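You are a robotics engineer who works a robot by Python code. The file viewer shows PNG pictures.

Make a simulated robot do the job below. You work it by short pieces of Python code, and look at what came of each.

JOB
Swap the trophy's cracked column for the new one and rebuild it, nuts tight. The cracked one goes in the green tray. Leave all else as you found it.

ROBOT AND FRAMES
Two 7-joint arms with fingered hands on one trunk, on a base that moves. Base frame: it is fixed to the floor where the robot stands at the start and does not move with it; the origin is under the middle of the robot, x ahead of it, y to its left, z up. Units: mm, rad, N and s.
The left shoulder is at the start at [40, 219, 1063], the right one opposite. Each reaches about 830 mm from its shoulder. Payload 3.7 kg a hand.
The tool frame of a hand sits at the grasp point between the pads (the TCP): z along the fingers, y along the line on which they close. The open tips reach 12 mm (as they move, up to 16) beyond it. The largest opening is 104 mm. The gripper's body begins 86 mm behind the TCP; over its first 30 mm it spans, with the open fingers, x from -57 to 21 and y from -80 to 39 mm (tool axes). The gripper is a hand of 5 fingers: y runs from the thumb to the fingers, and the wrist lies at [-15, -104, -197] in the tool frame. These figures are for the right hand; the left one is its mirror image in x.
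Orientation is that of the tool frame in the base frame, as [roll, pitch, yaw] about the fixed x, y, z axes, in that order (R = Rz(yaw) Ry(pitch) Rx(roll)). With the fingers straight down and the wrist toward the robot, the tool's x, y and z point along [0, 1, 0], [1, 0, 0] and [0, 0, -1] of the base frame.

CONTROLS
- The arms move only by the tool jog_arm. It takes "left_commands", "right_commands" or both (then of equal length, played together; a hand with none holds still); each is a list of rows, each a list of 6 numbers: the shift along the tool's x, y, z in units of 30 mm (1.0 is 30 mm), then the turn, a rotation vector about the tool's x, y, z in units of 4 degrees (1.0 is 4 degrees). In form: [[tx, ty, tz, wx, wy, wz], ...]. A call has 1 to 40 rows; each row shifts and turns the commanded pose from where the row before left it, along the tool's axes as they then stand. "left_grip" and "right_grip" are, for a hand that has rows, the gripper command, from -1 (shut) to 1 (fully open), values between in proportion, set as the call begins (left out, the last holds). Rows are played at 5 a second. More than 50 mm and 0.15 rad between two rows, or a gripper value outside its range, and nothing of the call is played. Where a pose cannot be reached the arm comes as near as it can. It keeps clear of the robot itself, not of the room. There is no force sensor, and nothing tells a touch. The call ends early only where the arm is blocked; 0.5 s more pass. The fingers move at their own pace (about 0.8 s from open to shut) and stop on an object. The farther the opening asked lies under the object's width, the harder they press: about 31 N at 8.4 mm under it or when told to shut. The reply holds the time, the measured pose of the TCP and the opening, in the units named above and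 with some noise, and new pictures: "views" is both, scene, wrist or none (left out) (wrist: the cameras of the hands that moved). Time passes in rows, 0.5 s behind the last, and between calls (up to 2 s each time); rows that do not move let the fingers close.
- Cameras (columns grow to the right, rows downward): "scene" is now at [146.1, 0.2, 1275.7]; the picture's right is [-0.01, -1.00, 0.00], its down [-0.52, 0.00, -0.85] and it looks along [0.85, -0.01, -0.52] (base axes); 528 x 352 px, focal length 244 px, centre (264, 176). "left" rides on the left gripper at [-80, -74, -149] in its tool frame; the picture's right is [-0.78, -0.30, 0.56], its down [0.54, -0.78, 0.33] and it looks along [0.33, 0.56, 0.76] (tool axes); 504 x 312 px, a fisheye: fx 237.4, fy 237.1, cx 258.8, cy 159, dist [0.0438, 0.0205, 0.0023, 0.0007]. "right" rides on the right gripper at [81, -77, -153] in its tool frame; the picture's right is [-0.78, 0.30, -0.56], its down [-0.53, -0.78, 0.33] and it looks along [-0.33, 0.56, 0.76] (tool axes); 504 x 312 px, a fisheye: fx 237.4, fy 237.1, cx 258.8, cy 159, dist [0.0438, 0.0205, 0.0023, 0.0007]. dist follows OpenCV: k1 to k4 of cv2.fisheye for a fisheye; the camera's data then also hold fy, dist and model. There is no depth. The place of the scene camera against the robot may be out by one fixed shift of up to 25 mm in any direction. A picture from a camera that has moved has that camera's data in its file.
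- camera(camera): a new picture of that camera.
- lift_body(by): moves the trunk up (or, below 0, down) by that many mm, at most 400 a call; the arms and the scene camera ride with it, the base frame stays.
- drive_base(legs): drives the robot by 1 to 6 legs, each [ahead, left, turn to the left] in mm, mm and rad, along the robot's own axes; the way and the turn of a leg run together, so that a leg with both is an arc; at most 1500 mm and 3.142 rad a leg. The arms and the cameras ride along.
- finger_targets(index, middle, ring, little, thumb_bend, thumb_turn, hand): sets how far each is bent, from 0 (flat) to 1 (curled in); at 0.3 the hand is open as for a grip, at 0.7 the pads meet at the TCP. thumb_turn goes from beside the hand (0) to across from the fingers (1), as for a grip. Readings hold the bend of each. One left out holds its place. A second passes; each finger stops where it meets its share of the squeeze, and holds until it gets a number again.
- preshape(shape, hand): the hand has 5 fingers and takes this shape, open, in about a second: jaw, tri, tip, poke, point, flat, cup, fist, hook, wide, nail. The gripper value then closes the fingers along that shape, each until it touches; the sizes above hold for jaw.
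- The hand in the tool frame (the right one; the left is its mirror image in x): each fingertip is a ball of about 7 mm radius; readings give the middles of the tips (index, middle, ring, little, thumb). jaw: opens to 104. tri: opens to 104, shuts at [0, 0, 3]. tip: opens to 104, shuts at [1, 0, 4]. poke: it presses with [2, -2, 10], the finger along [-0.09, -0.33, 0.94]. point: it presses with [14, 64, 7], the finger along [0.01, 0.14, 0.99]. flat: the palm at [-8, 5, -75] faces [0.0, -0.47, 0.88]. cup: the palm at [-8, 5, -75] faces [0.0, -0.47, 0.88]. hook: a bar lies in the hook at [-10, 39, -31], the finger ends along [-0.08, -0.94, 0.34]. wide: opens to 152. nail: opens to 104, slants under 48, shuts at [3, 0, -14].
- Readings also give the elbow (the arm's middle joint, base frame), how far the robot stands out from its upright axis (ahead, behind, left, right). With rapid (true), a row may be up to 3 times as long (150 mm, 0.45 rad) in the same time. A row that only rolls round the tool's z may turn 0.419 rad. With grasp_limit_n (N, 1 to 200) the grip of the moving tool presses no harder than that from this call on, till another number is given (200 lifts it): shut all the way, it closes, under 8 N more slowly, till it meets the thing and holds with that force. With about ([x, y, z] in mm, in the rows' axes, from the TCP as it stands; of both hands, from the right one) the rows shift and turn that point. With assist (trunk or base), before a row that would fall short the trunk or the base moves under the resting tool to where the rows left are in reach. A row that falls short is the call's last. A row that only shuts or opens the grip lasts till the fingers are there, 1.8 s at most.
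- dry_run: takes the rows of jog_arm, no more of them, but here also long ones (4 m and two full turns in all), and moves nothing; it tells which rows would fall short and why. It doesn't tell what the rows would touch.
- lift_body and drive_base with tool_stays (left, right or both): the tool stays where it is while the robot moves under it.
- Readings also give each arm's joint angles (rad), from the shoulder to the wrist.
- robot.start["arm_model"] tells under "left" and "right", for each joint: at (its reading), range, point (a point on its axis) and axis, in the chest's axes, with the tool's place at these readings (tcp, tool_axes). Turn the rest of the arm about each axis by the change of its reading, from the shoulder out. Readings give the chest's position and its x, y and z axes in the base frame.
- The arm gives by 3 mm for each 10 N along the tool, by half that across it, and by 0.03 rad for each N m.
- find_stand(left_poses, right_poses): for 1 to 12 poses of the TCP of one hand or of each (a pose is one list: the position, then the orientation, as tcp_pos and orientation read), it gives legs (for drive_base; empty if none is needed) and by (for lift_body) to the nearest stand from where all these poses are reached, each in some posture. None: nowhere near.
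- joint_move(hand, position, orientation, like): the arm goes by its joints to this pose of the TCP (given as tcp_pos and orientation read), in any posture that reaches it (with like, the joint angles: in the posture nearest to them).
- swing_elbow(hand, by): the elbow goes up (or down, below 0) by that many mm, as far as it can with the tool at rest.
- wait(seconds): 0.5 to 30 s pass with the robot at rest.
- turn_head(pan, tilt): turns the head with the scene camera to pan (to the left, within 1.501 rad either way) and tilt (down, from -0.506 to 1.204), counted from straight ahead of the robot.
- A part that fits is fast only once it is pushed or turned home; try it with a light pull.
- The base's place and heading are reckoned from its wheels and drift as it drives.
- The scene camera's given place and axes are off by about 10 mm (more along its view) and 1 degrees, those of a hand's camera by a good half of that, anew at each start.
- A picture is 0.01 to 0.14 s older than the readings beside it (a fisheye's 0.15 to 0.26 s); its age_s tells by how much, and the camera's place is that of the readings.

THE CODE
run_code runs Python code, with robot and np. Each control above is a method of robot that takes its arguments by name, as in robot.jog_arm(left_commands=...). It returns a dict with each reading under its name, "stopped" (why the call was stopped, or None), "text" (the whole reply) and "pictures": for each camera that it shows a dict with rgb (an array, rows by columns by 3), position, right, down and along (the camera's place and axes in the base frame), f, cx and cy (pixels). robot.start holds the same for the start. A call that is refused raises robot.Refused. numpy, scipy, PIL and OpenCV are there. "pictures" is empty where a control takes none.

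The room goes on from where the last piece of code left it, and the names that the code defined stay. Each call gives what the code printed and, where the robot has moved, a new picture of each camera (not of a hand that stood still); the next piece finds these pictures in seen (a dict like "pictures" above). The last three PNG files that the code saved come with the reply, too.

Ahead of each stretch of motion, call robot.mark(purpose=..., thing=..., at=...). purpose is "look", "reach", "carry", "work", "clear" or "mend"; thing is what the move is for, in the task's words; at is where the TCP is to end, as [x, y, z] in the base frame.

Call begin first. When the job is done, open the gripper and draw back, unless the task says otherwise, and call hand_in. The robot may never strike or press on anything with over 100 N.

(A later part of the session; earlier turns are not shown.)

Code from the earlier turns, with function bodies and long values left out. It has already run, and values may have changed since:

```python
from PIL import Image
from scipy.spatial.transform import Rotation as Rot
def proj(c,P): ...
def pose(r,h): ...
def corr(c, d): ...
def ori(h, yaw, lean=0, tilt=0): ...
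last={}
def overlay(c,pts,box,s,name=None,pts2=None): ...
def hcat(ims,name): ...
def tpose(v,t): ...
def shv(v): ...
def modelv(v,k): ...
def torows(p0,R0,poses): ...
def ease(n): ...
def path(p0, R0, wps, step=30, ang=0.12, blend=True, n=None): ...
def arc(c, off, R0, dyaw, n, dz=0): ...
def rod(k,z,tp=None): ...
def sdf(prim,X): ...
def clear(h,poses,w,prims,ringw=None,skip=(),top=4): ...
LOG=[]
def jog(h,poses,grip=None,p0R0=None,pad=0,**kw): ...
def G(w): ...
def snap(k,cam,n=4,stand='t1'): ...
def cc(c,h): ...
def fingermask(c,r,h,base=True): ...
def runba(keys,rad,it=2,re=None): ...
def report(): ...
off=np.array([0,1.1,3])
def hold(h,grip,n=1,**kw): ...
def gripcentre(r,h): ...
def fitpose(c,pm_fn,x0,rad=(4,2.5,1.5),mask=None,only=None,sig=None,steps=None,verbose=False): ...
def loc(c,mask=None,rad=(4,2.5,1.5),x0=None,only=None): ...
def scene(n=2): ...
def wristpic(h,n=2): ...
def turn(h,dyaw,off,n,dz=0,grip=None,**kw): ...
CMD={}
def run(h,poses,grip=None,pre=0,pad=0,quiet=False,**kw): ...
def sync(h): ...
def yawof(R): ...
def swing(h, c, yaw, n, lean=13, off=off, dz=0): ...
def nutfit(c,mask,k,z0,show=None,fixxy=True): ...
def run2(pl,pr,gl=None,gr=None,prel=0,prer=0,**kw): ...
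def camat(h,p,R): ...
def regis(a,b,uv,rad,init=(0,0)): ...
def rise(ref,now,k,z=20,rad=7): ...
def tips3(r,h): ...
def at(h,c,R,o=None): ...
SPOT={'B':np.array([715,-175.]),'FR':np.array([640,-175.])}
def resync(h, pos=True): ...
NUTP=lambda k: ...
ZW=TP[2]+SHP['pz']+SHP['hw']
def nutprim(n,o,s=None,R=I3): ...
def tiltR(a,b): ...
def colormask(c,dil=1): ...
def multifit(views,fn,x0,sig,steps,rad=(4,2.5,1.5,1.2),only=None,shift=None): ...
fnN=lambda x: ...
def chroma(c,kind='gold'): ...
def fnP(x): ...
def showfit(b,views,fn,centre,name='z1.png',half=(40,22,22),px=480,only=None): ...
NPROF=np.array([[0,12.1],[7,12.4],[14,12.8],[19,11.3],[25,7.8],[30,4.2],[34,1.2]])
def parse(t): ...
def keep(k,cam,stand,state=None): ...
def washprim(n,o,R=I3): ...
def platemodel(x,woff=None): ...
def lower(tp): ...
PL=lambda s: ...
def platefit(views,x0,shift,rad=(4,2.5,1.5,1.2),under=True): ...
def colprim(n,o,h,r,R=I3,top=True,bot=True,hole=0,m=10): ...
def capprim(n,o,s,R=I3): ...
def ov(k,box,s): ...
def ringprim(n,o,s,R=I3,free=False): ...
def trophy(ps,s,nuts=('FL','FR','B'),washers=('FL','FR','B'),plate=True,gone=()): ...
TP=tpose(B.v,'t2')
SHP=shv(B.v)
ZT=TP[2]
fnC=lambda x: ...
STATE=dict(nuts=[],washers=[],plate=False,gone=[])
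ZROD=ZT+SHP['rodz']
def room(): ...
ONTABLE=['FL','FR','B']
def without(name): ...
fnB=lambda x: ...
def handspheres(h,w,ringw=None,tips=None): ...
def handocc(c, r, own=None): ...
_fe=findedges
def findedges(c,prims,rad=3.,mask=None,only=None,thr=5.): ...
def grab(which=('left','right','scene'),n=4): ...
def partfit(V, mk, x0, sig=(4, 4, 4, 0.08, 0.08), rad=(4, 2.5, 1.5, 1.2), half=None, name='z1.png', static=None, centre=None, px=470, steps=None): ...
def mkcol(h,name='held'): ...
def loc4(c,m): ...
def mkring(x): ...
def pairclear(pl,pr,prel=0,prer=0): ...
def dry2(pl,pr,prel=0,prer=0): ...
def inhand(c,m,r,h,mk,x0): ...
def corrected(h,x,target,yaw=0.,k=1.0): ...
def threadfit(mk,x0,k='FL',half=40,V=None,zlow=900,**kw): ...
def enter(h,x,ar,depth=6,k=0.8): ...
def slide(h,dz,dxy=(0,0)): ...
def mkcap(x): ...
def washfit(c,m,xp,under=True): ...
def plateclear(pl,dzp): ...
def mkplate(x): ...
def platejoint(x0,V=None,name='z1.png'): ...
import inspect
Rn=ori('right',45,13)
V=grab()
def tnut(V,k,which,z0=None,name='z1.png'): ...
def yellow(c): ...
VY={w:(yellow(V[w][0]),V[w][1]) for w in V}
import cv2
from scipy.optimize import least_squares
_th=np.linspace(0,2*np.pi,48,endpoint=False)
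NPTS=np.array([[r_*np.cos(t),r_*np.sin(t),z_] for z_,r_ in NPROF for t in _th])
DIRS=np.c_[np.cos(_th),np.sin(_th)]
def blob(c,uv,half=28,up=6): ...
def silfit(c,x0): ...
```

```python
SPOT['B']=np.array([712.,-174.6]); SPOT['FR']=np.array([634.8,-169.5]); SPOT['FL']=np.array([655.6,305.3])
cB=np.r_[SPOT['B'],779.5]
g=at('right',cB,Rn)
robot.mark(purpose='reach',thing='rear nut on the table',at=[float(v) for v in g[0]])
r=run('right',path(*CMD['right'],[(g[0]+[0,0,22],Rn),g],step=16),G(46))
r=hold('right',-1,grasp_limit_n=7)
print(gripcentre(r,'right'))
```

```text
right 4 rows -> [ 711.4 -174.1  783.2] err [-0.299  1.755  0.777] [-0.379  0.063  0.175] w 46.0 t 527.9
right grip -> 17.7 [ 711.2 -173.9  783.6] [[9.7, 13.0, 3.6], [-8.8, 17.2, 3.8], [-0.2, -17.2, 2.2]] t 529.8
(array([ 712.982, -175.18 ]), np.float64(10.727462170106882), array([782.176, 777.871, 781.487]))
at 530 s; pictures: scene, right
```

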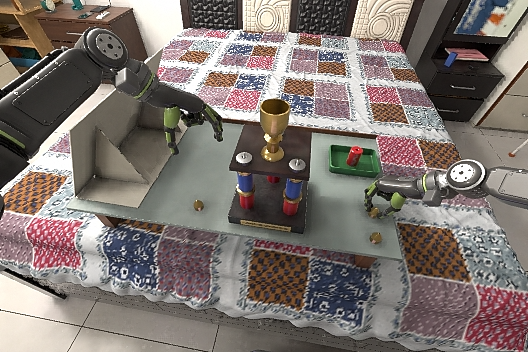

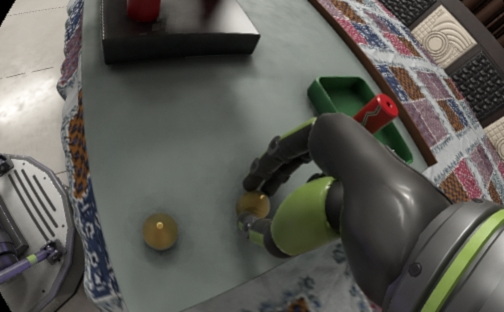

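```python
import re
for i,t in enumerate(LOG):
    m=re.search(r'right_grip_width: ([\d.]+)',t); f=re.search(r'right_fingertips: (.*)',t); pp=re.search(r'right_tcp_pos: (.*)',t); tt=re.search(r't: ([\d.]+)',t)
    if m and float(m.group(1))<26 and f:
        F=eval(f.group(1)); print(i,tt.group(1),m.group(1),pp.group(1),[F[0],F[1],F[4]])
c=V['right'][0]
c2=grab(('right',))['right'][0]
u,v=proj(c2,cB); overlay(c2,proj(c2,NPTS[:48]+np.r_[SPOT['B'],767]),(int(u)-45,int(v)-45,int(u)+45,int(v)+45),8,'z1.png')
```

```text
2 17.3 14.5 [770.2, 107.9, 984.8] [[9.4, 13.8, 4.3], [-5.5, 14.8, 4.1], [0.9, -18.4, 2.5]]
3 18.7 15.2 [770.2, 108.2, 984.6] [[2.9, 16.5, 4.3], [-12.3, 11.6, 3.0], [3.8, -17.7, 1.5]]
4 21.0 13.6 [766.1, 108.3, 985.1] [[9.1, 13.0, 3.7], [-8.7, 14.7, 4.5], [-5.3, -16.9, 0.8]]
6 28.0 14.8 [767.6, 107.3, 986.8] [[9.8, 14.5, 3.8], [-9.6, 15.6, 3.3], [0.8, -16.0, 2.6]]
8 35.3 15.6 [767.9, 106.4, 986.2] [[10.3, 14.0, 3.9], [-7.3, 17.3, 3.0], [0.4, -16.4, 2.1]]
10 42.7 13.8 [768.8, 107.7, 986.3] [[11.6, 12.8, 4.3], [-6.9, 15.9, 4.0], [0.3, -15.9, 3.1]]
12 50.3 14.8 [767.2, 106.7, 987.0] [[8.9, 13.1, 3.6], [-8.9, 16.8, 2.4], [0.6, -15.7, 1.9]]
14 57.3 16.1 [767.0, 106.2, 985.7] [[9.8, 14.3, 2.8], [-9.4, 16.5, 3.0], [2.0, -15.4, 2.2]]
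16 64.4 16.7 [767.3, 106.4, 986.8] [[8.2, 15.2, 3.9], [-9.5, 17.3, 2.9], [1.1, -15.5, 1.1]]
18 71.5 14.6 [769.5, 108.0, 986.6] [[8.2, 15.4, 4.9], [-6.1, 17.3, 4.1], [0.1, -15.9, 2.5]]
20 78.7 16.1 [768.5, 108.1, 987.1] [[8.1, 16.1, 3.5], [-8.5, 15.8, 3.2], [1.0, -15.9, 3.4]]
22 85.7 15.0 [769.1, 107.3, 987.2] [[7.1, 16.2, 3.7], [-7.8, 16.6, 3.7], [0.9, -15.9, 2.7]]
24 92.8 15.9 [768.6, 107.4, 986.9] [[8.4, 15.0, 3.7], [-10.2, 16.9, 3.2], [0.9, -15.0, 2.5]]
26 99.8 15.4 [767.5, 107.7, 987.6] [[8.1, 15.1, 3.8], [-11.1, 15.5, 4.4], [0.6, -16.2, 2.5]]
28 107.2 16.5 [769.9, 107.1, 988.1] [[10.3, 15.7, 4.0], [-11.2, 14.6, 4.0], [1.3, -14.9, 1.7]]
30 114.5 15.9 [769.4, 107.8, 987.9] [[9.0, 15.9, 3.9], [-9.8, 16.1, 3.7], [0.9, -16.1, 1.2]]
32 122.0 15.6 [769.9, 106.6, 987.3] [[10.4, 15.4, 3.5], [-9.2, 17.0, 2.7], [0.3, -15.1, 3.6]]
34 129.2 17.4 [768.1, 106.6, 989.8] [[7.3, 17.0, 3.2], [-12.0, 15.9, 2.6], [0.2, -14.4, 2.1]]
36 135.5 19.9 [768.2, 106.8, 991.1] [[8.6, 16.1, 4.1], [-8.9, 16.7, 3.3], [0.3, -17.4, 1.7]]
37 140.4 20.4 [713.5, -175.2, 803.6] [[8.9, 14.6, 4.0], [-9.7, 16.7, 2.3], [-0.3, -18.8, 1.5]]
38 141.5 20.5 [713.9, -177.4, 781.6] [[8.9, 14.6, 4.0], [-9.7, 16.7, 2.3], [-0.3, -18.8, 1.5]]
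41 149.6 18.4 [668.0, 53.4, 984.4] [[11.2, 16.2, 3.8], [-10.0, 16.4, 3.2], [0.2, -14.6, 1.4]]
42 152.5 17.1 [667.1, 52.0, 983.7] [[6.7, 16.0, 4.0], [-11.4, 15.5, 3.7], [0.9, -16.0, 1.9]]
44 161.9 12.5 [667.8, 50.7, 987.5] [[15.2, 7.9, 2.6], [-11.4, 15.9, 3.6], [-1.4, -16.3, 1.4]]
46 170.9 15.9 [668.0, 51.9, 986.2] [[7.9, 14.6, 4.6], [-9.0, 16.2, 4.3], [0.4, -16.1, 2.4]]
48 178.8 15.8 [669.1, 49.7, 986.0] [[10.9, 15.3, 4.3], [-8.9, 17.0, 3.6], [-0.6, -16.1, 3.0]]
50 187.3 14.4 [668.3, 50.7, 987.6] [[9.6, 14.4, 4.0], [-8.2, 16.4, 4.0], [0.1, -16.2, 3.5]]
52 195.5 16.5 [669.2, 49.7, 986.8] [[8.0, 16.2, 3.7], [-9.8, 16.1, 3.9], [-1.4, -16.0, 2.2]]
54 203.8 12.7 [667.0, 50.7, 984.8] [[12.2, 12.2, 4.3], [-6.9, 17.2, 3.5], [2.0, -15.5, 1.9]]
56 212.4 15.5 [668.8, 50.3, 985.3] [[8.0, 15.6, 3.6], [-10.6, 14.5, 3.9], [-1.3, -16.5, 1.7]]
58 221.2 16.5 [667.8, 49.8, 989.4] [[8.4, 16.8, 4.0], [-11.6, 15.6, 3.3], [0.1, -14.6, 2.6]]
60 229.6 17.3 [668.1, 49.4, 990.0] [[8.2, 16.8, 2.6], [-12.8, 15.1, 2.9], [-0.6, -15.0, 2.0]]
62 237.7 16.3 [668.5, 49.4, 988.8] [[7.7, 16.7, 3.6], [-9.7, 16.6, 3.5], [-0.5, -14.5, 3.4]]
64 246.4 13.2 [668.2, 46.2, 988.3] [[12.7, 17.4, 3.3], [-10.1, 9.2, 2.2], [1.7, -15.0, 1.9]]
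66 254.9 16.3 [667.8, 53.4, 990.3] [[8.0, 16.7, 4.2], [-11.5, 11.7, 3.0], [2.0, -17.6, 2.7]]
67 260.5 16.1 [638.4, -176.5, 801.8] [[8.0, 13.6, 4.0], [-6.8, 13.1, 4.6], [-0.4, -18.1, 2.0]]
68 262.0 16.3 [637.5, -174.3, 781.5] [[8.5, 14.3, 3.7], [-9.4, 10.4, 2.1], [-2.3, -16.6, 1.9]]
162 529.8 17.7 [711.2, -173.9, 783.6] [[9.7, 13.0, 3.6], [-8.8, 17.2, 3.8], [-0.2, -17.2, 2.2]]
at 530 s; pictures: z1.png
```

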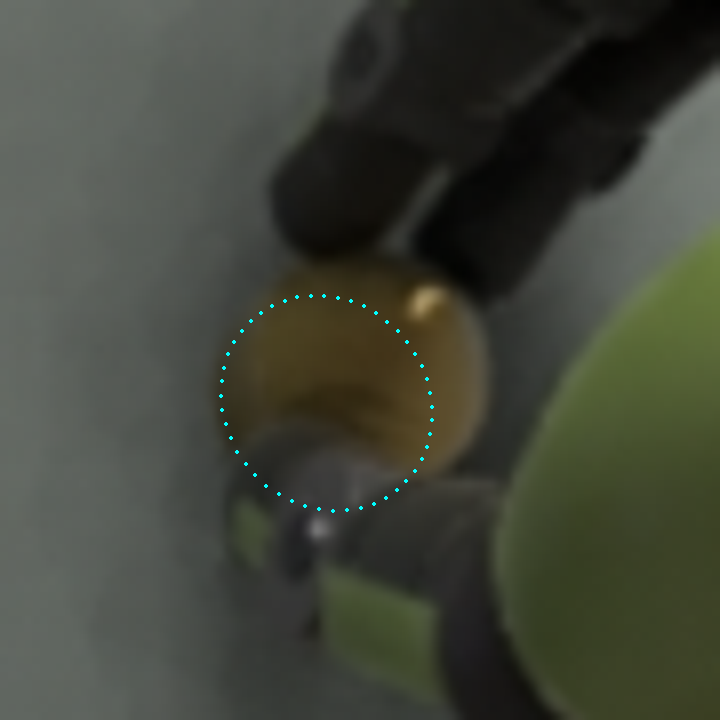

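```python
p,R=CMD['right']
aB=rod('B',ZROD); print(aB)
R110=ori('right',110,13)
hov=at('right',np.r_[aB[:2],ZROD+12.5+9],R110)
pr=path(p,R,[(p+[0,0,40],R),(np.array([738,-110,960.]),ori('right',75,13)),(np.array([760,20,1030.]),ori('right',100,13)),(hov[0]+[0,-15,14],R110),hov],step=34)
print(len(pr),clear('right',pr,20,room(),0,skip=('tnutB','table')))
t=robot.dry_run(right_commands=torows(p,R,pr)); print(t['text'][:300])
robot.mark(purpose='carry',thing='rear nut, onto its rod',at=[float(v) for v in hov[0]-[0,0,21]])
r=run('right',pr)
ONTABLE.remove('B')
print(gripcentre(r,'right'),r['right_fingertips'])
```

```text
[764.087 110.776 985.328]
15 [(16.5, 'cup', 12, [10.0, 29.0, -30.0]), (17.5, 'rodB', 14, [-9.0, 17.0, 4.0]), (26.9, 'washB', 14, [-9.0, 17.0, 4.0]), (35.4, 'plate', 14, [-9.0, 17.0, 4.0])]
every row is in reach
right fingertips at the last pose, as now bent (base frame): [[751.0, 120.0, 1008.0], [766.0, 130.0, 1004.0], [803.0, 118.0, 1063.0], [814.0, 122.0, 1066.0], [770.0, 95.0, 1007.0]]
right 15 rows -> [ 764.1  112.3 1010.4] err [-0.997  2.327  0.648] [-0.257 -0.208 -0.185] w 12.7 t 533.9
(array([768.454, 114.234]), np.float64(7.893922754854335), array([1009.657, 1004.682, 1007.058])) [[8.2, 7.0, 2.6], [-9.1, 14.9, 3.7], [-25.0, -3.8, -64.5], [-36.8, -5.9, -69.6], [-0.9, -13.8, 3.3]]
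at 534 s; pictures: scene, right
```

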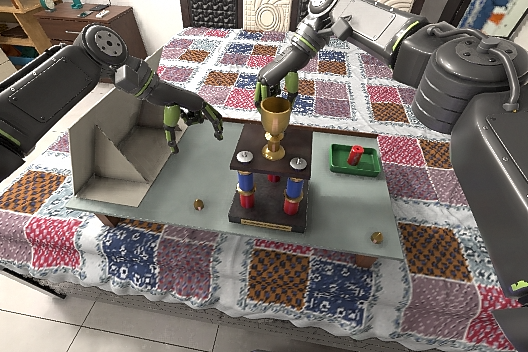

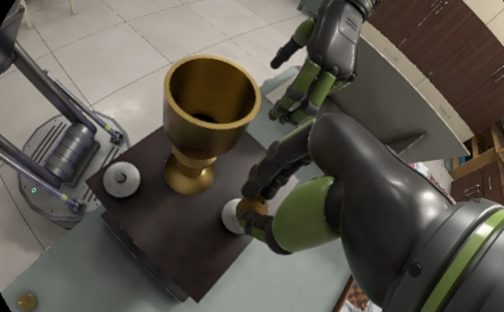

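```python
V=grab()
ims=[]
for w in ('left','right'):
    c=V[w][0]; u,v=proj(c,np.r_[aB[:2],1000]); hf=45 if w=='right' else 35
    x0=np.r_[aB[:2],994.]
    pts=np.r_[NPTS[:48:3]+x0,[x0+[0,0,34]],[aB]]
    ims.append(overlay(c,proj(c,pts),(int(u)-hf,max(0,int(v)-hf),int(u)+hf,max(0,int(v)-hf)+2*hf),8 if w=='right' else 10))
hcat(ims,'z1.png')
Image.fromarray(np.asarray(V['left'][0]['rgb']).astype(np.uint8)).resize((1008,624),Image.BICUBIC).save('z2.png')
```

```text
at 534 s; pictures: z1.png, z2.png
```

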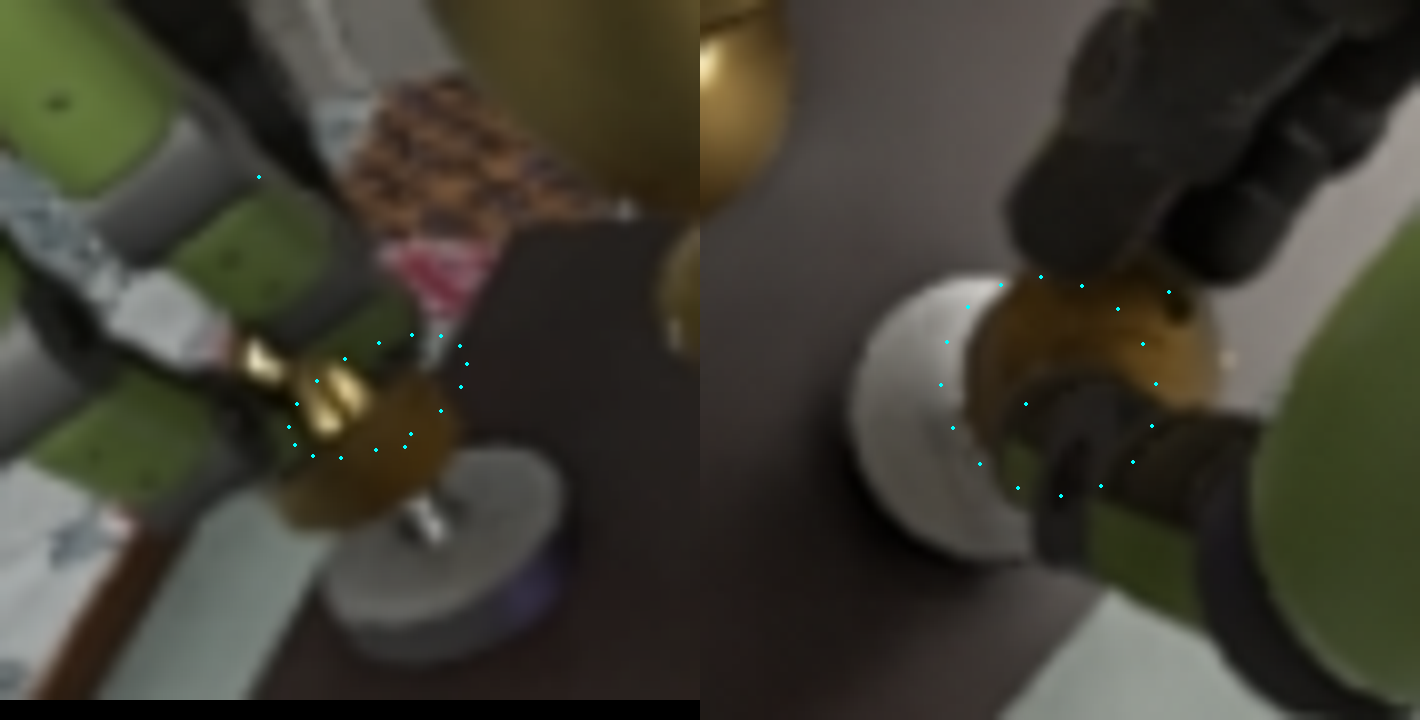

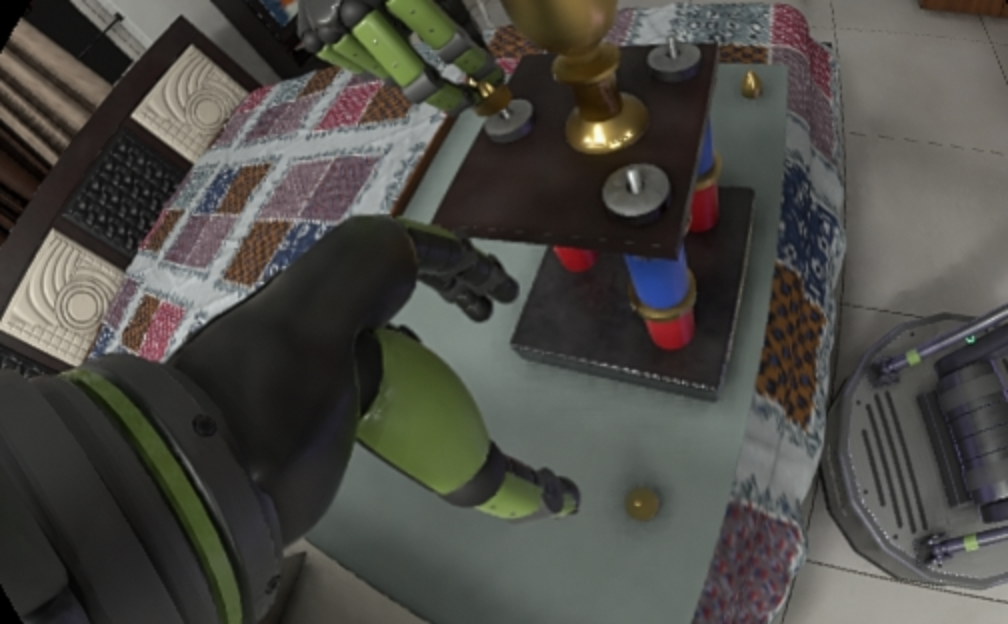

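```python
mkn=lambda x:[nutprim('hn',x[:3],None,tiltR(x[3],x[4]))]
pm,Rm=pose(last,'right'); zt=-Rm[:,2]; print('tool -z',zt)
x0=np.array([765.5,113,987.5,-zt[1],zt[0]])
Vn={k:V[k] for k in ('left','right')}
xn,ar=threadfit(mkn,x0,k='B',half=35,V=Vn,zlow=972,px=700)
T=np.array(last['right_fingertips'])[[0,1,4]]@Rm.T+pm
print('tips to nut',sdf(mkn(xn)[0],T)-7, (T-xn[:3])@tiltR(xn[3],xn[4]))
```

```text
tool -z [0.208 0.081 0.975]
part [766.717 114.533 984.258] tilt [2.27, 3.72, -23.87, -18.96] sd [0.27, 0.45, 0.46] [2.88, 1.72, 29.59, 34.01] rms [0.64, 0.72, 0.25, 0.77]
rod offset [-0.42, -0.33] part-rod [3.05, 4.09, -1.07]
tips to nut [-1.173 -2.891 -2.162] [[-14.671   2.428  24.423]
 [ -1.394  15.278  19.787]
 [  0.698 -14.27   23.477]]
at 534 s; pictures: z1.png
```

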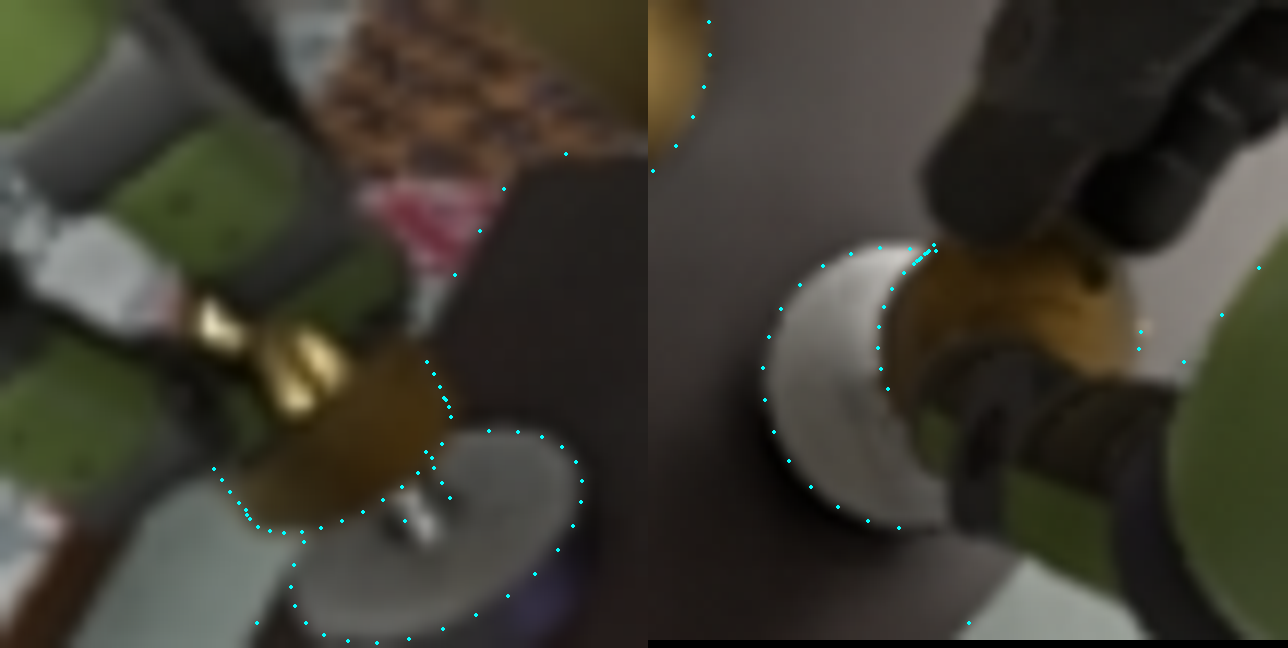

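```python
mk2=lambda x:mkn(x)
st_=[q for q in trophy(TP,SHP,**STATE)]
xq,b=partfit(Vn,mk2,xn,sig=(4,4,4,0.15,0.15),half=35,name=None,centre=aB)
cams={k:corr(Vn[k][0],b.v[k]) for k in Vn}
uvs={}
for w,(px_,py_),hf,sc in (('left',(256,358),35,10),('right',(528,358),45,8)):
    c=V[w][0]; u,v=proj(c,np.r_[aB[:2],1000]); uvs[w]=np.array([int(u)-hf+(px_+.5)/sc-.5,max(0,int(v)-hf)+(py_+.5)/sc-.5])
o=least_squares(lambda P:np.concatenate([proj(cams[w],P)-uvs[w] for w in cams]),[768,114,1018]); print('tip',o.x,o.fun, o.x-xq[:3])
ims=[]
for w in cams:
    c=cams[w]; u,v=proj(c,xq[:3]+[0,0,10]); hf=28 if w=='left' else 35
    Rq=tiltR(xq[3],xq[4]); pts=np.r_[NPTS[:48:2]@Rq.T+xq[:3],[xq[:3]+Rq@[0,0,33]],[aB],[aB-[0,0,14.3]]]
    a=np.asarray(c['rgb']).astype(float); a=(255*(a/255)**0.55).astype(np.uint8)
    ims.append(overlay(dict(c,rgb=a),proj(c,pts),(int(u)-hf,int(v)-hf,int(u)+hf,int(v)+hf),12 if w=='left' else 10))
hcat(ims,'z1.png')
```

```text
part [766.77  114.84  983.817] tilt [6.06, 3.17] sd [0.26, 0.43, 0.4] [2.48, 1.62] rms [0.36, 0.75, 0.24, 0.73]
tip [ 774.909  118.029 1006.877] [-2.885  0.336 -1.964 -0.276] [ 8.138  3.188 23.06 ]
at 534 s; pictures: z1.png
```

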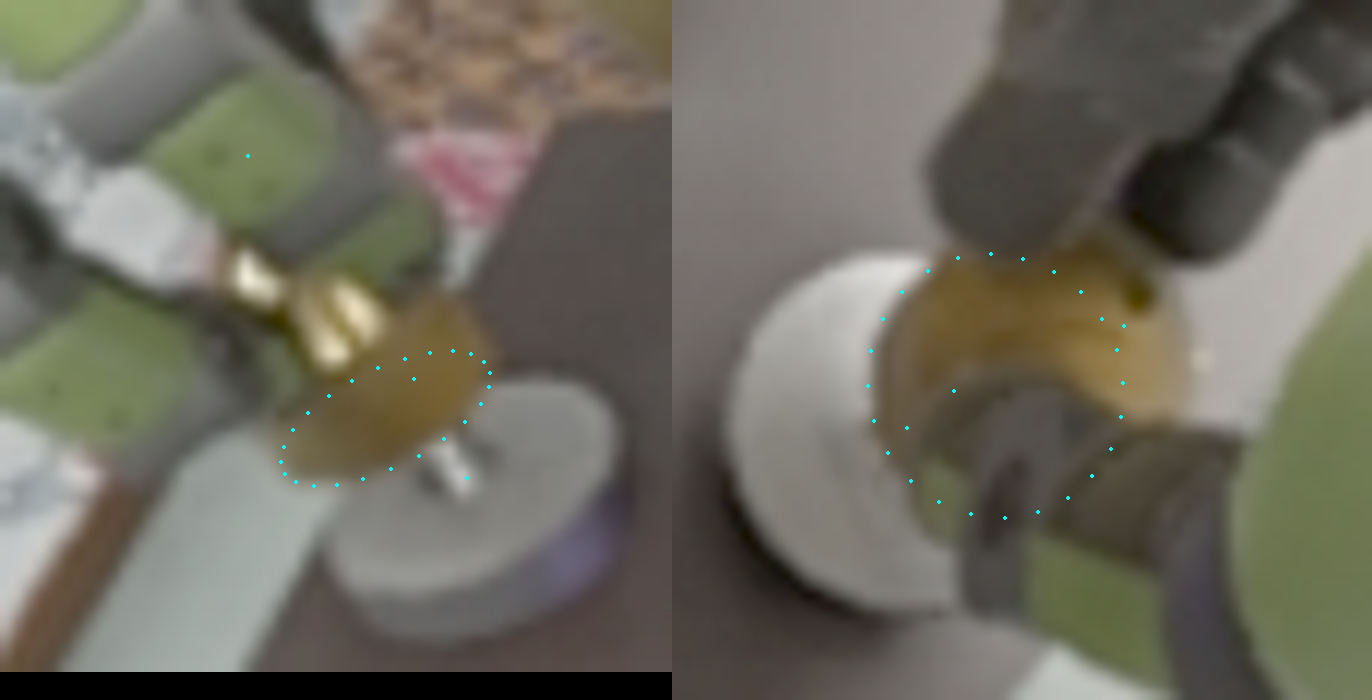

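```python
for tx,ty in ((0,0),(-4,8),(-5,13),(4,13),(-5,18)):
    xx,b=partfit(Vn,mkn,np.r_[766.5,114,984.5,np.radians([tx,ty])],sig=(4,4,4,1e-3,1e-3),half=35,name=None,centre=aB)
    Rq=tiltR(xx[3],xx[4]); c=corr(Vn['right'][0],b.v['right'])
    print('   tips',(sdf(mkn(xx)[0],T)-7).round(1),'tip px',(proj(c,xx[:3]+Rq@[0,0,33])-uvs['right']).round(1))
```

```text
part [766.916 114.375 984.726] tilt [0.0, 0.0] sd [0.22, 0.34, 0.36] [0.06, 0.06] rms [0.59, 0.75, 0.38, 0.78]
   tips [-2.2 -3.5 -2. ] tip px [-6.7 -7.6]
part [766.57  114.017 984.795] tilt [-4.0, 8.0] sd [0.21, 0.3, 0.37] [0.06, 0.06] rms [0.87, 0.73, 0.25, 0.8]
   tips [-0.7 -3.9 -1.6] tip px [-1.7 -5.4]
part [766.326 113.652 984.289] tilt [-5.0, 13.0] sd [0.22, 0.29, 0.38] [0.06, 0.06] rms [0.76, 0.73, 0.35, 0.76]
   tips [ 0.4 -3.3 -1.3] tip px [ 0.2 -3. ]
part [766.29  114.532 983.297] tilt [4.0, 13.0] sd [0.24, 0.31, 0.38] [0.06, 0.06] rms [0.81, 0.76, 0.65, 0.72]
   tips [ 1.1 -1.8 -1.9] tip px [-3.   0.9]
part [766.027 113.328 984.122] tilt [-5.0, 18.0] sd [0.23, 0.3, 0.4] [0.06, 0.06] rms [0.62, 0.74, 0.23, 0.75]
   tips [ 1.5 -2.7 -1.3] tip px [ 2.  -0.4]
at 534 s; pictures: none, as the robot has not moved
```

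```python
p,R=CMD['right']
r=run('right',[(p+[-1.2,-1.6,1.0],R),(p+[-2.7,-3.7,0.8],R)])
print(r['right_fingertips'])
def nutlook(k='B',z=985,name='z1.png',which=('left','right'),V=None,pts=None):
    V=grab(which) if V is None else V; a=rod(k,z); ims=[]
    for w in which:
        c=V[w][0]; u,v=proj(c,a+[0,0,8]); hf=int(np.clip(34*c['f']/np.linalg.norm(a-c['position']),12,60))
        A=np.asarray(c['rgb']).astype(float); A=(255*(A/255)**0.6).astype(np.uint8)
        ims.append(overlay(dict(c,rgb=A),proj(c,np.array([rod(k,ZROD),rod(k,ZW)]) if pts is None else pts),(int(u)-hf,int(v)-hf,int(u)+hf,int(v)+hf),max(2,600//(2*hf))))
    hcat(ims,name); return V
Vn=nutlook('B',name='z2.png')
xn,ar=threadfit(mkn,np.r_[763.8,110.5,984,np.radians([-3,11])],k='B',half=35,V=Vn,zlow=972,px=600)
```

```text
Traceback (most recent call last):
  File "code129", line 2, in <module>
    r=run('right',[(p+[-1.2,-1.6,1.0],R),(p+[-2.7,-3.7,0.8],R)])
  File "code26", line 10, in run
    p,R=pose(r,h)
        ~~~~^^^^^
  File "code5", line 3, in pose
    def pose(r,h): return np.array(r[h+'_tcp_pos'],float), Rm(r[h+'_orientation'])
                                                           ~~^^^^^^^^^^^^^^^^^^^^^
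TypeError: 'numpy.ndarray' object is not callable
at 535 s; pictures: scene, right
```

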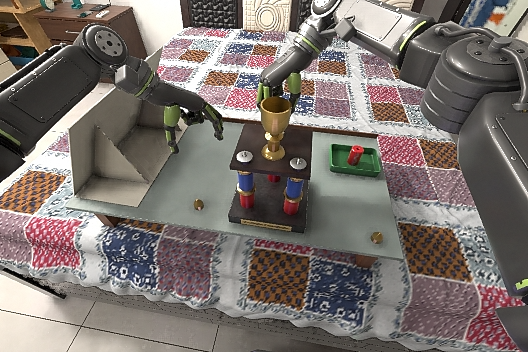

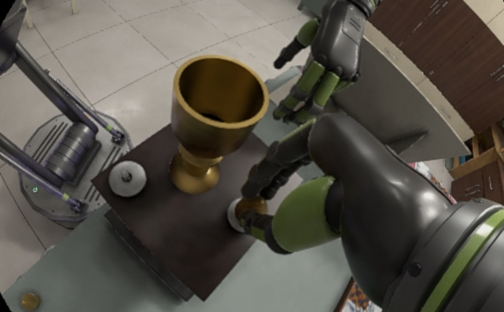

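```python
def Rm(o): return Rot.from_euler('xyz',o).as_matrix()
print(CMD['right'][0],pose(last,'right')[0],last['right_grip_width'],last['right_fingertips'])
def nutlook(k='B',z=985,name='z1.png',which=('left','right'),V=None,pts=None):
    V=grab(which) if V is None else V; a=rod(k,z); ims=[]
    for w in which:
        c=V[w][0]; u,v=proj(c,a+[0,0,8]); hf=int(np.clip(34*c['f']/np.linalg.norm(a-c['position']),12,60))
        A=np.asarray(c['rgb']).astype(float); A=(255*(A/255)**0.6).astype(np.uint8)
        ims.append(overlay(dict(c,rgb=A),proj(c,np.array([rod(k,ZROD),rod(k,ZW)]) if pts is None else pts),(int(u)-hf,int(v)-hf,int(u)+hf,int(v)+hf),max(2,600//(2*hf))))
    hcat(ims,name); return V
Vn=nutlook('B',name='z2.png')
xn,ar=threadfit(mkn,np.r_[763.8,110.5,984,np.radians([-3,11])],k='B',half=35,V=Vn,zlow=972,px=600)
```

```text
[ 762.397  106.273 1010.552] [ 762.   108.3 1010.7] 12.2 [[8.2, 7.0, 2.6], [-9.1, 14.9, 3.7], [-25.0, -3.8, -64.5], [-36.8, -5.9, -69.6], [0.0, -13.0, 3.5]]
part [763.32  109.04  982.705] tilt [3.18, 4.7, -26.99, -21.46] sd [0.23, 0.37, 0.39] [2.53, 1.57, 29.83, 33.79] rms [0.48, 0.67, 0.24, 0.45]
rod offset [-0.47, -0.37] part-rod [-0.3, -1.36, -2.62]
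at 535 s; pictures: z2.png, z1.png
```

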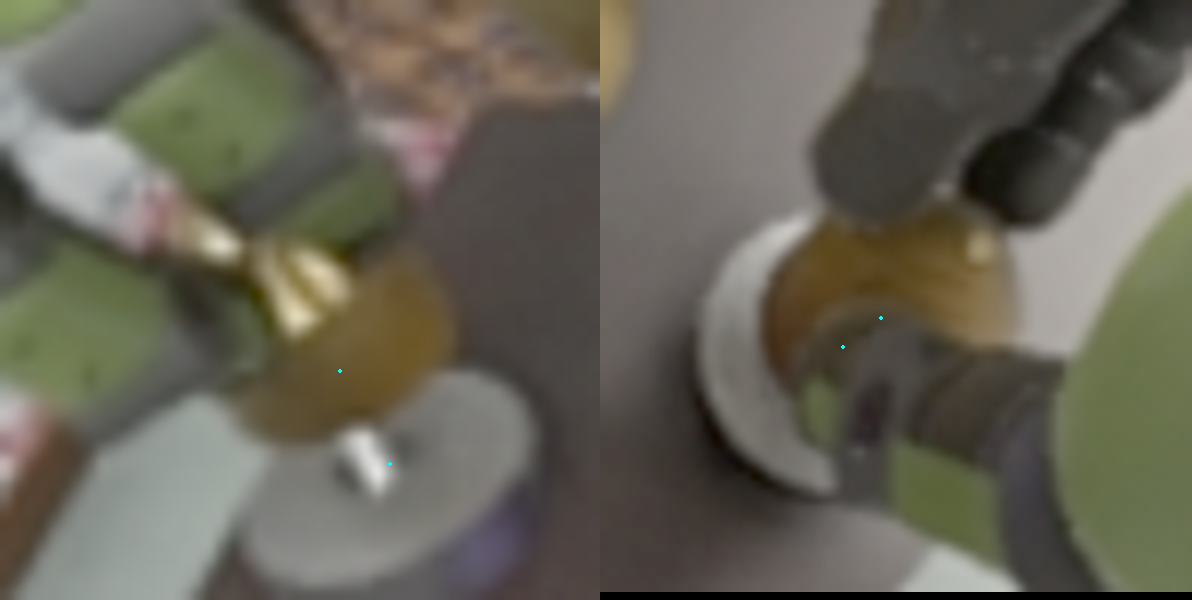

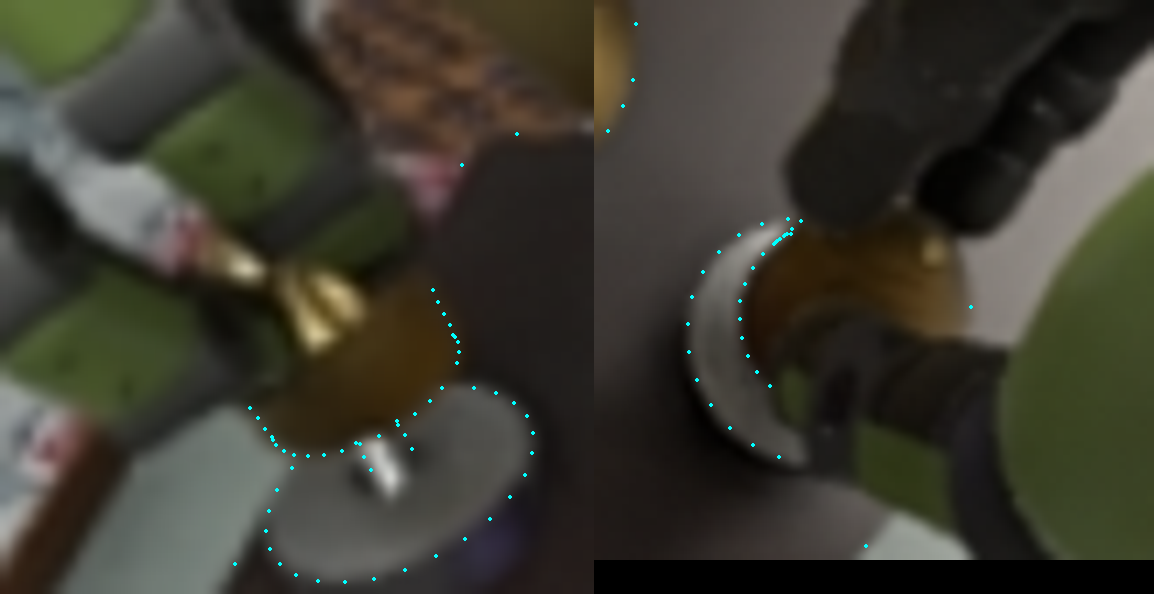

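```python
p,R=CMD['right']
r=run('right',path(p,R,[(p+[0,0.5,-9],R)],n=4))
print(r['right_fingertips'])
Vn=nutlook('B',name='z2.png')
xn,ar=threadfit(mkn,np.r_[763.6,110,975,np.radians([0,4])],k='B',half=35,V=Vn,zlow=972,px=600)
```

```text
right 4 rows -> [ 760.8  109.7 1002.8] err [-1.597  2.927  1.248] [-0.152 -0.17  -0.153] w 11.6 t 535.9
[[8.1, 6.0, 3.3], [-8.9, 14.2, 2.7], [-24.8, -5.0, -65.1], [-36.8, -5.9, -69.6], [0.6, -12.7, 1.3]]
part [762.855 110.659 973.522] tilt [4.26, 4.39, 0.0, 0.0] sd [0.23, 0.36, 0.37] [2.24, 1.61, 40.11, 40.11] rms [0.23, 0.67, 0.42, 0.48]
rod offset [0.0, 0.0] part-rod [-1.23, -0.12, -11.81]
at 536 s; pictures: scene, right, z2.png, z1.png
```

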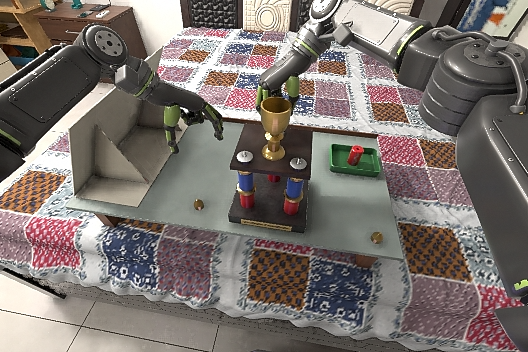

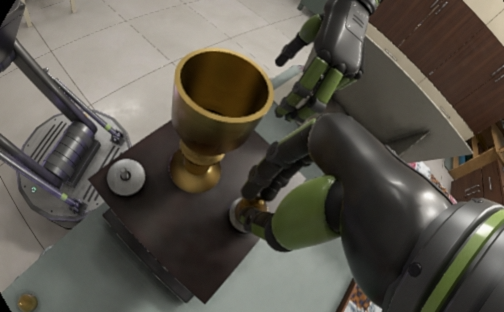

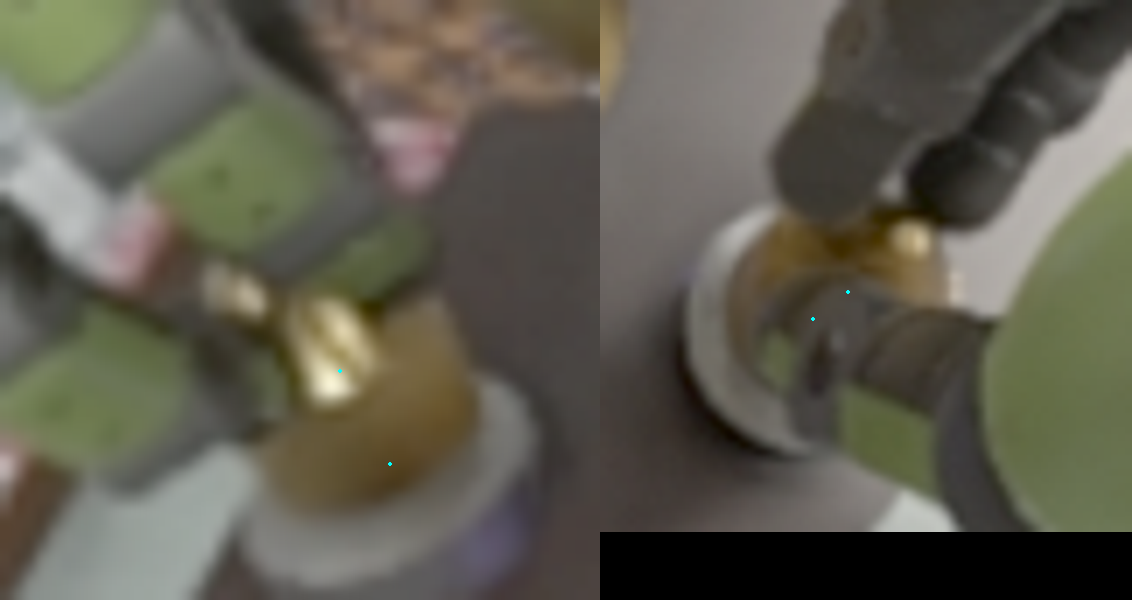

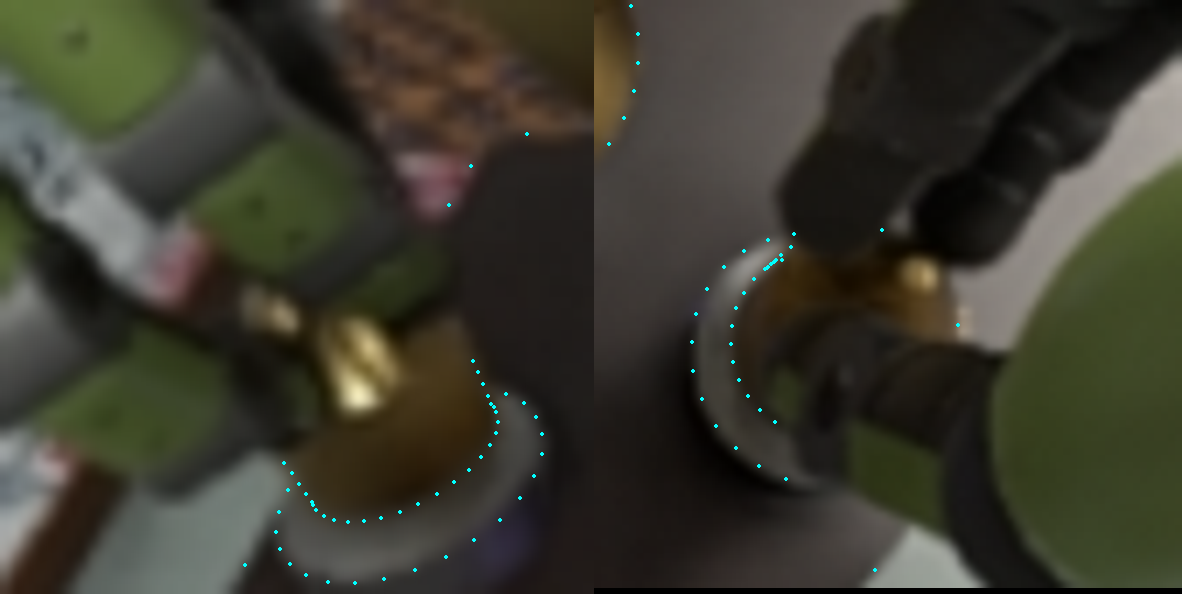

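```python
CMD['right']=(CMD['right'][0]+[-0.8,2.2,0.7],CMD['right'][1])
print(loc4(*Vn['right']),loc4(*Vn['left']))
p,R=CMD['right']
cB=np.r_[rod('B',0)[:2],984.5]
c1=np.r_[cB[:2],997.]; o1=R.T@(c1-p); print(o1)
robot.mark(purpose='work',thing='rear nut: screw it on clockwise',at=[float(v) for v in cB+[0,0,3]])
r=run('right',swing('right',c1,38,10,off=o1,dz=-1.5))
print(r['right_fingertips'])
Va=nutlook('B',name='z1.png')
pl_=swing('right',cB,110,10)
print(clear('right',pl_,40,room(),0))
r=run('right',pl_,G(40),pre=2)
Vb=nutlook('B',name='z2.png')
xn,ar=threadfit(mkn,np.r_[763.8,110.5,974,0,0],k='B',half=35,V=Vb,zlow=972,px=600,name='z3.png')
```

```text
trophy [698.325 111.687 767.921] -0.39 [0.1, 0.09, 0.15] 0.55 237
trophy [698.787 112.41  769.114] -0.45 [0.12, 0.21, 0.26] 0.71 477
[698.325 111.687 767.921  -0.007] [698.787 112.41  769.114  -0.008]
[-4.062  0.843  4.452]
right 10 rows -> [ 762.4  112.6 1001.9] err [0.797 0.013 1.148] [ 0.322 -0.216 -0.144] w 11.9 t 538.3
[[6.8, 5.9, 2.2], [-8.4, 15.1, 4.8], [-25.1, -5.0, -63.0], [-35.7, -6.5, -67.7], [1.3, -10.8, 1.9]]
[(8.3, 'washB', 9, [-9.0, 27.0, 4.0]), (11.1, 'cup', 0, [2.0, -42.0, -58.0]), (13.0, 'plate', 9, [-9.0, 27.0, 4.0]), (17.6, 'rodB', 9, [-9.0, 27.0, 4.0])]
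right 12 rows -> [765.9 109.1 987. ] err [ 0.803 -0.873 -0.423] [-0.079 -0.206  0.407] w 39.9 t 542.0
part [763.691 109.217 973.909] tilt [-2.52, 0.15, 0.0, 0.0] sd [0.2, 0.36, 0.36] [1.41, 1.05, 40.11, 40.11] rms [0.38, 0.59, 0.52, 0.47]
rod offset [0.0, 0.0] part-rod [-0.4, -1.56, -11.42]
at 542 s; pictures: scene, right, z1.png, z2.png, z3.png
```

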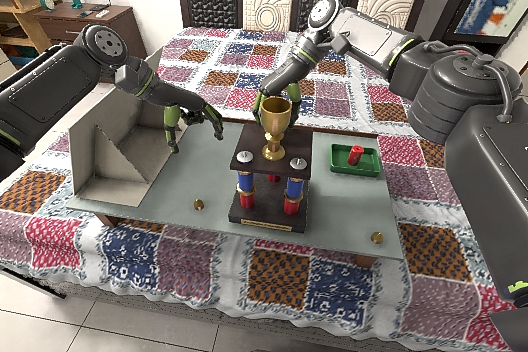

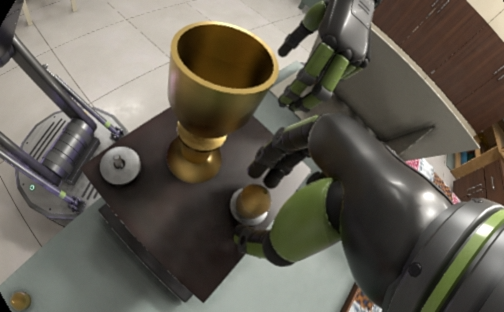

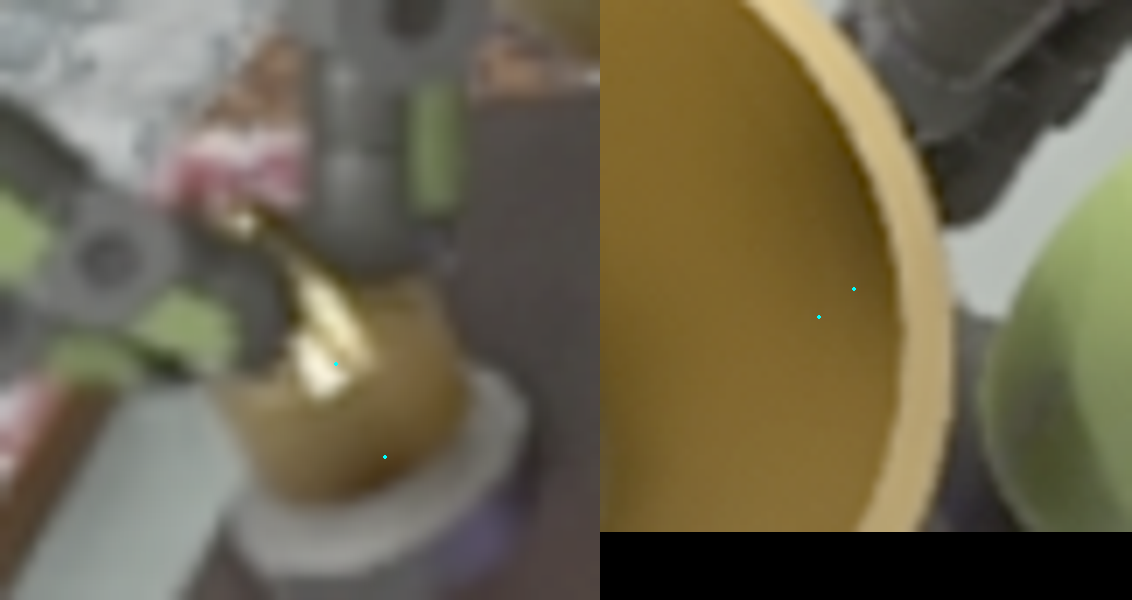

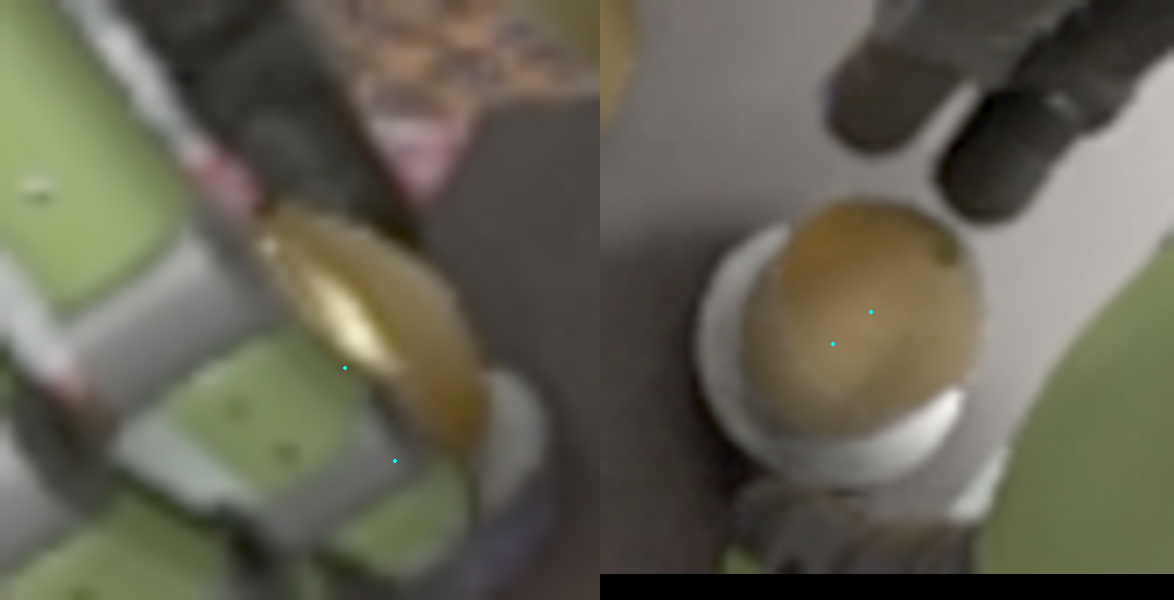

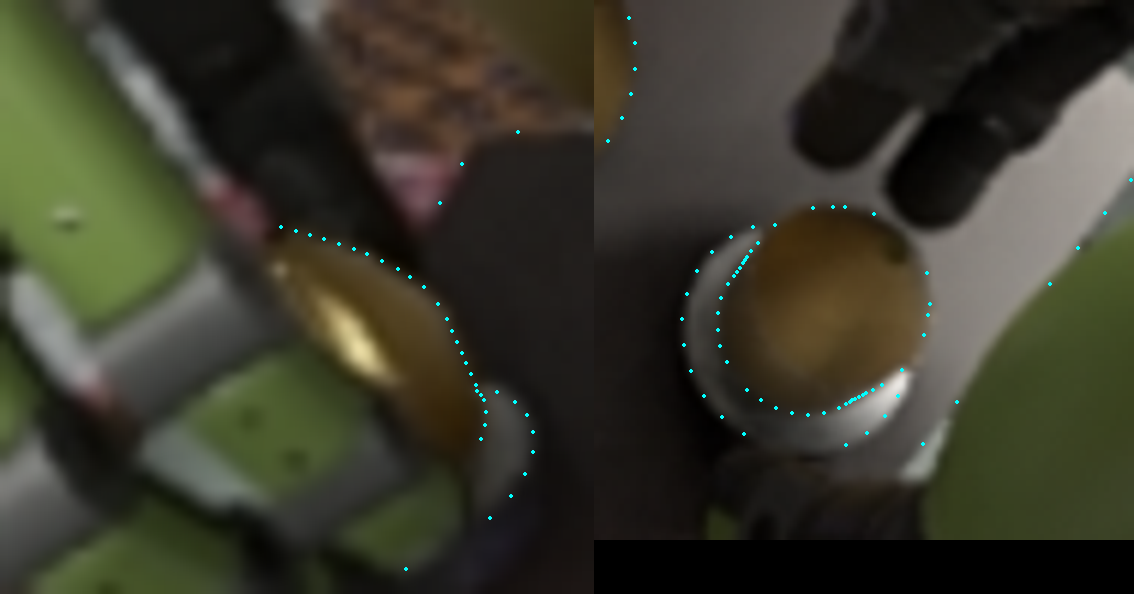

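```python
def twist(r,h):
    F_=np.array(r[h+'_fingertips']); return (F_[0,0]+F_[1,0])/2-F_[4,0]
def stroke(h,c,y0,y1,n,lim=None,dz=-0.8,back=True,o=None):
    o=off if o is None else o
    kw={} if lim is None else dict(grasp_limit_n=lim)
    r=run(h,swing(h,c,y1,n,off=o,dz=dz),-1,pre=2,quiet=True,**kw)
    p,R=pose(r,h); e=np.degrees(Rot.from_matrix(R@CMD[h][1].T).as_rotvec())
    print('end  err',(p-CMD[h][0]).round(1),'rot',e.round(2),'w',r[h+'_grip_width'],'twist %.1f'%twist(r,h),np.array(r[h+'_fingertips'])[[0,1,4]].tolist(),r['stopped'],r['t'])
    if back:
        r=run(h,swing(h,c,y0,n,off=o),G(40),pre=1,quiet=True); p,R=pose(r,h)
        print('  back err',(p-CMD[h][0]).round(1),np.degrees(Rot.from_matrix(R@CMD[h][1].T).as_rotvec()).round(2))
    return r
cB=np.r_[763.9,110.6,984.5]
refL=Vb['left'][0]; refR=Vb['right'][0]
for i in range(5):
    stroke('right',cB,110,38,10,lim=14 if i==0 else None)
    Vc=grab(('left',)); rise(refL,Vc['left'][0],'B',z=24,rad=5)
Vc=nutlook('B',name='z2.png')
xn,ar=threadfit(mkn,np.r_[763.8,110.5,973,0,0],k='B',half=35,V=Vc,zlow=972,px=600,name='z3.png')
```

```text
end  err [ 0.1 -0.2  0.5] rot [ 0.03 -0.3   0.23] w 17.0 twist 1.3 [[10.0, 16.5, 5.2], [-8.4, 16.7, 4.0], [-0.5, -17.5, 2.3]] None 545.9
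  back err [ 1.2 -0.8  0.5] [-0.28  0.03  0.26]
  nut B rise 0.80 mm, side -0.04 px ref shift [0.04, -0.02] fit 0.6
end  err [-0.8 -2.1 -0. ] rot [ 0.13 -0.15 -0.05] w 22.1 twist -1.1 [[9.6, 17.8, 3.1], [-9.1, 17.9, 3.7], [1.4, -15.8, 2.3]] None 553.3
  back err [ 1.5 -1.7  0.5] [-0.03  0.18  0.14]
  nut B rise 0.93 mm, side -0.04 px ref shift [-0.03, -0.12] fit 0.8
end  err [-0.9 -0.9 -0.3] rot [ 0.03 -0.02  0.11] w 20.8 twist -1.2 [[9.1, 17.7, 4.4], [-8.7, 17.3, 4.4], [1.4, -16.3, 2.3]] None 560.4
  back err [ 0.2 -1.6 -1.4] [0.17 0.13 0.16]
  nut B rise 0.77 mm, side -0.38 px ref shift [-0.02, 0.02] fit 1.1
end  err [-0.5 -0.2 -0.5] rot [ 0.07 -0.27 -0.06] w 18.0 twist -1.9 [[8.4, 16.5, 3.4], [-9.3, 16.7, 4.1], [1.4, -16.5, 2.8]] None 567.7
  back err [ 0.3 -1.  -1.1] [-0.29  0.21  0.08]
  nut B rise -0.18 mm, side -0.06 px ref shift [-0.02, -0.26] fit 0.6
end  err [-0.2 -2.7 -1.1] rot [ 0.2   0.04 -0.02] w 21.5 twist -0.7 [[9.4, 18.4, 3.5], [-8.6, 18.5, 2.6], [1.1, -14.8, 2.7]] None 575.2
  back err [ 1.2 -2.5  0.4] [0.25 0.22 0.19]
  nut B rise 0.56 mm, side -0.04 px ref shift [0.0, -0.08] fit 0.9
part [763.241 110.194 973.54 ] tilt [-2.02, -0.27, 0.0, 0.0] sd [0.22, 0.36, 0.37] [1.34, 1.07, 40.11, 40.11] rms [0.41, 0.65, 0.54, 0.63]
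rod offset [0.0, 0.0] part-rod [-0.85, -0.58, -11.79]
at 579 s; pictures: scene, z2.png, z3.png
```

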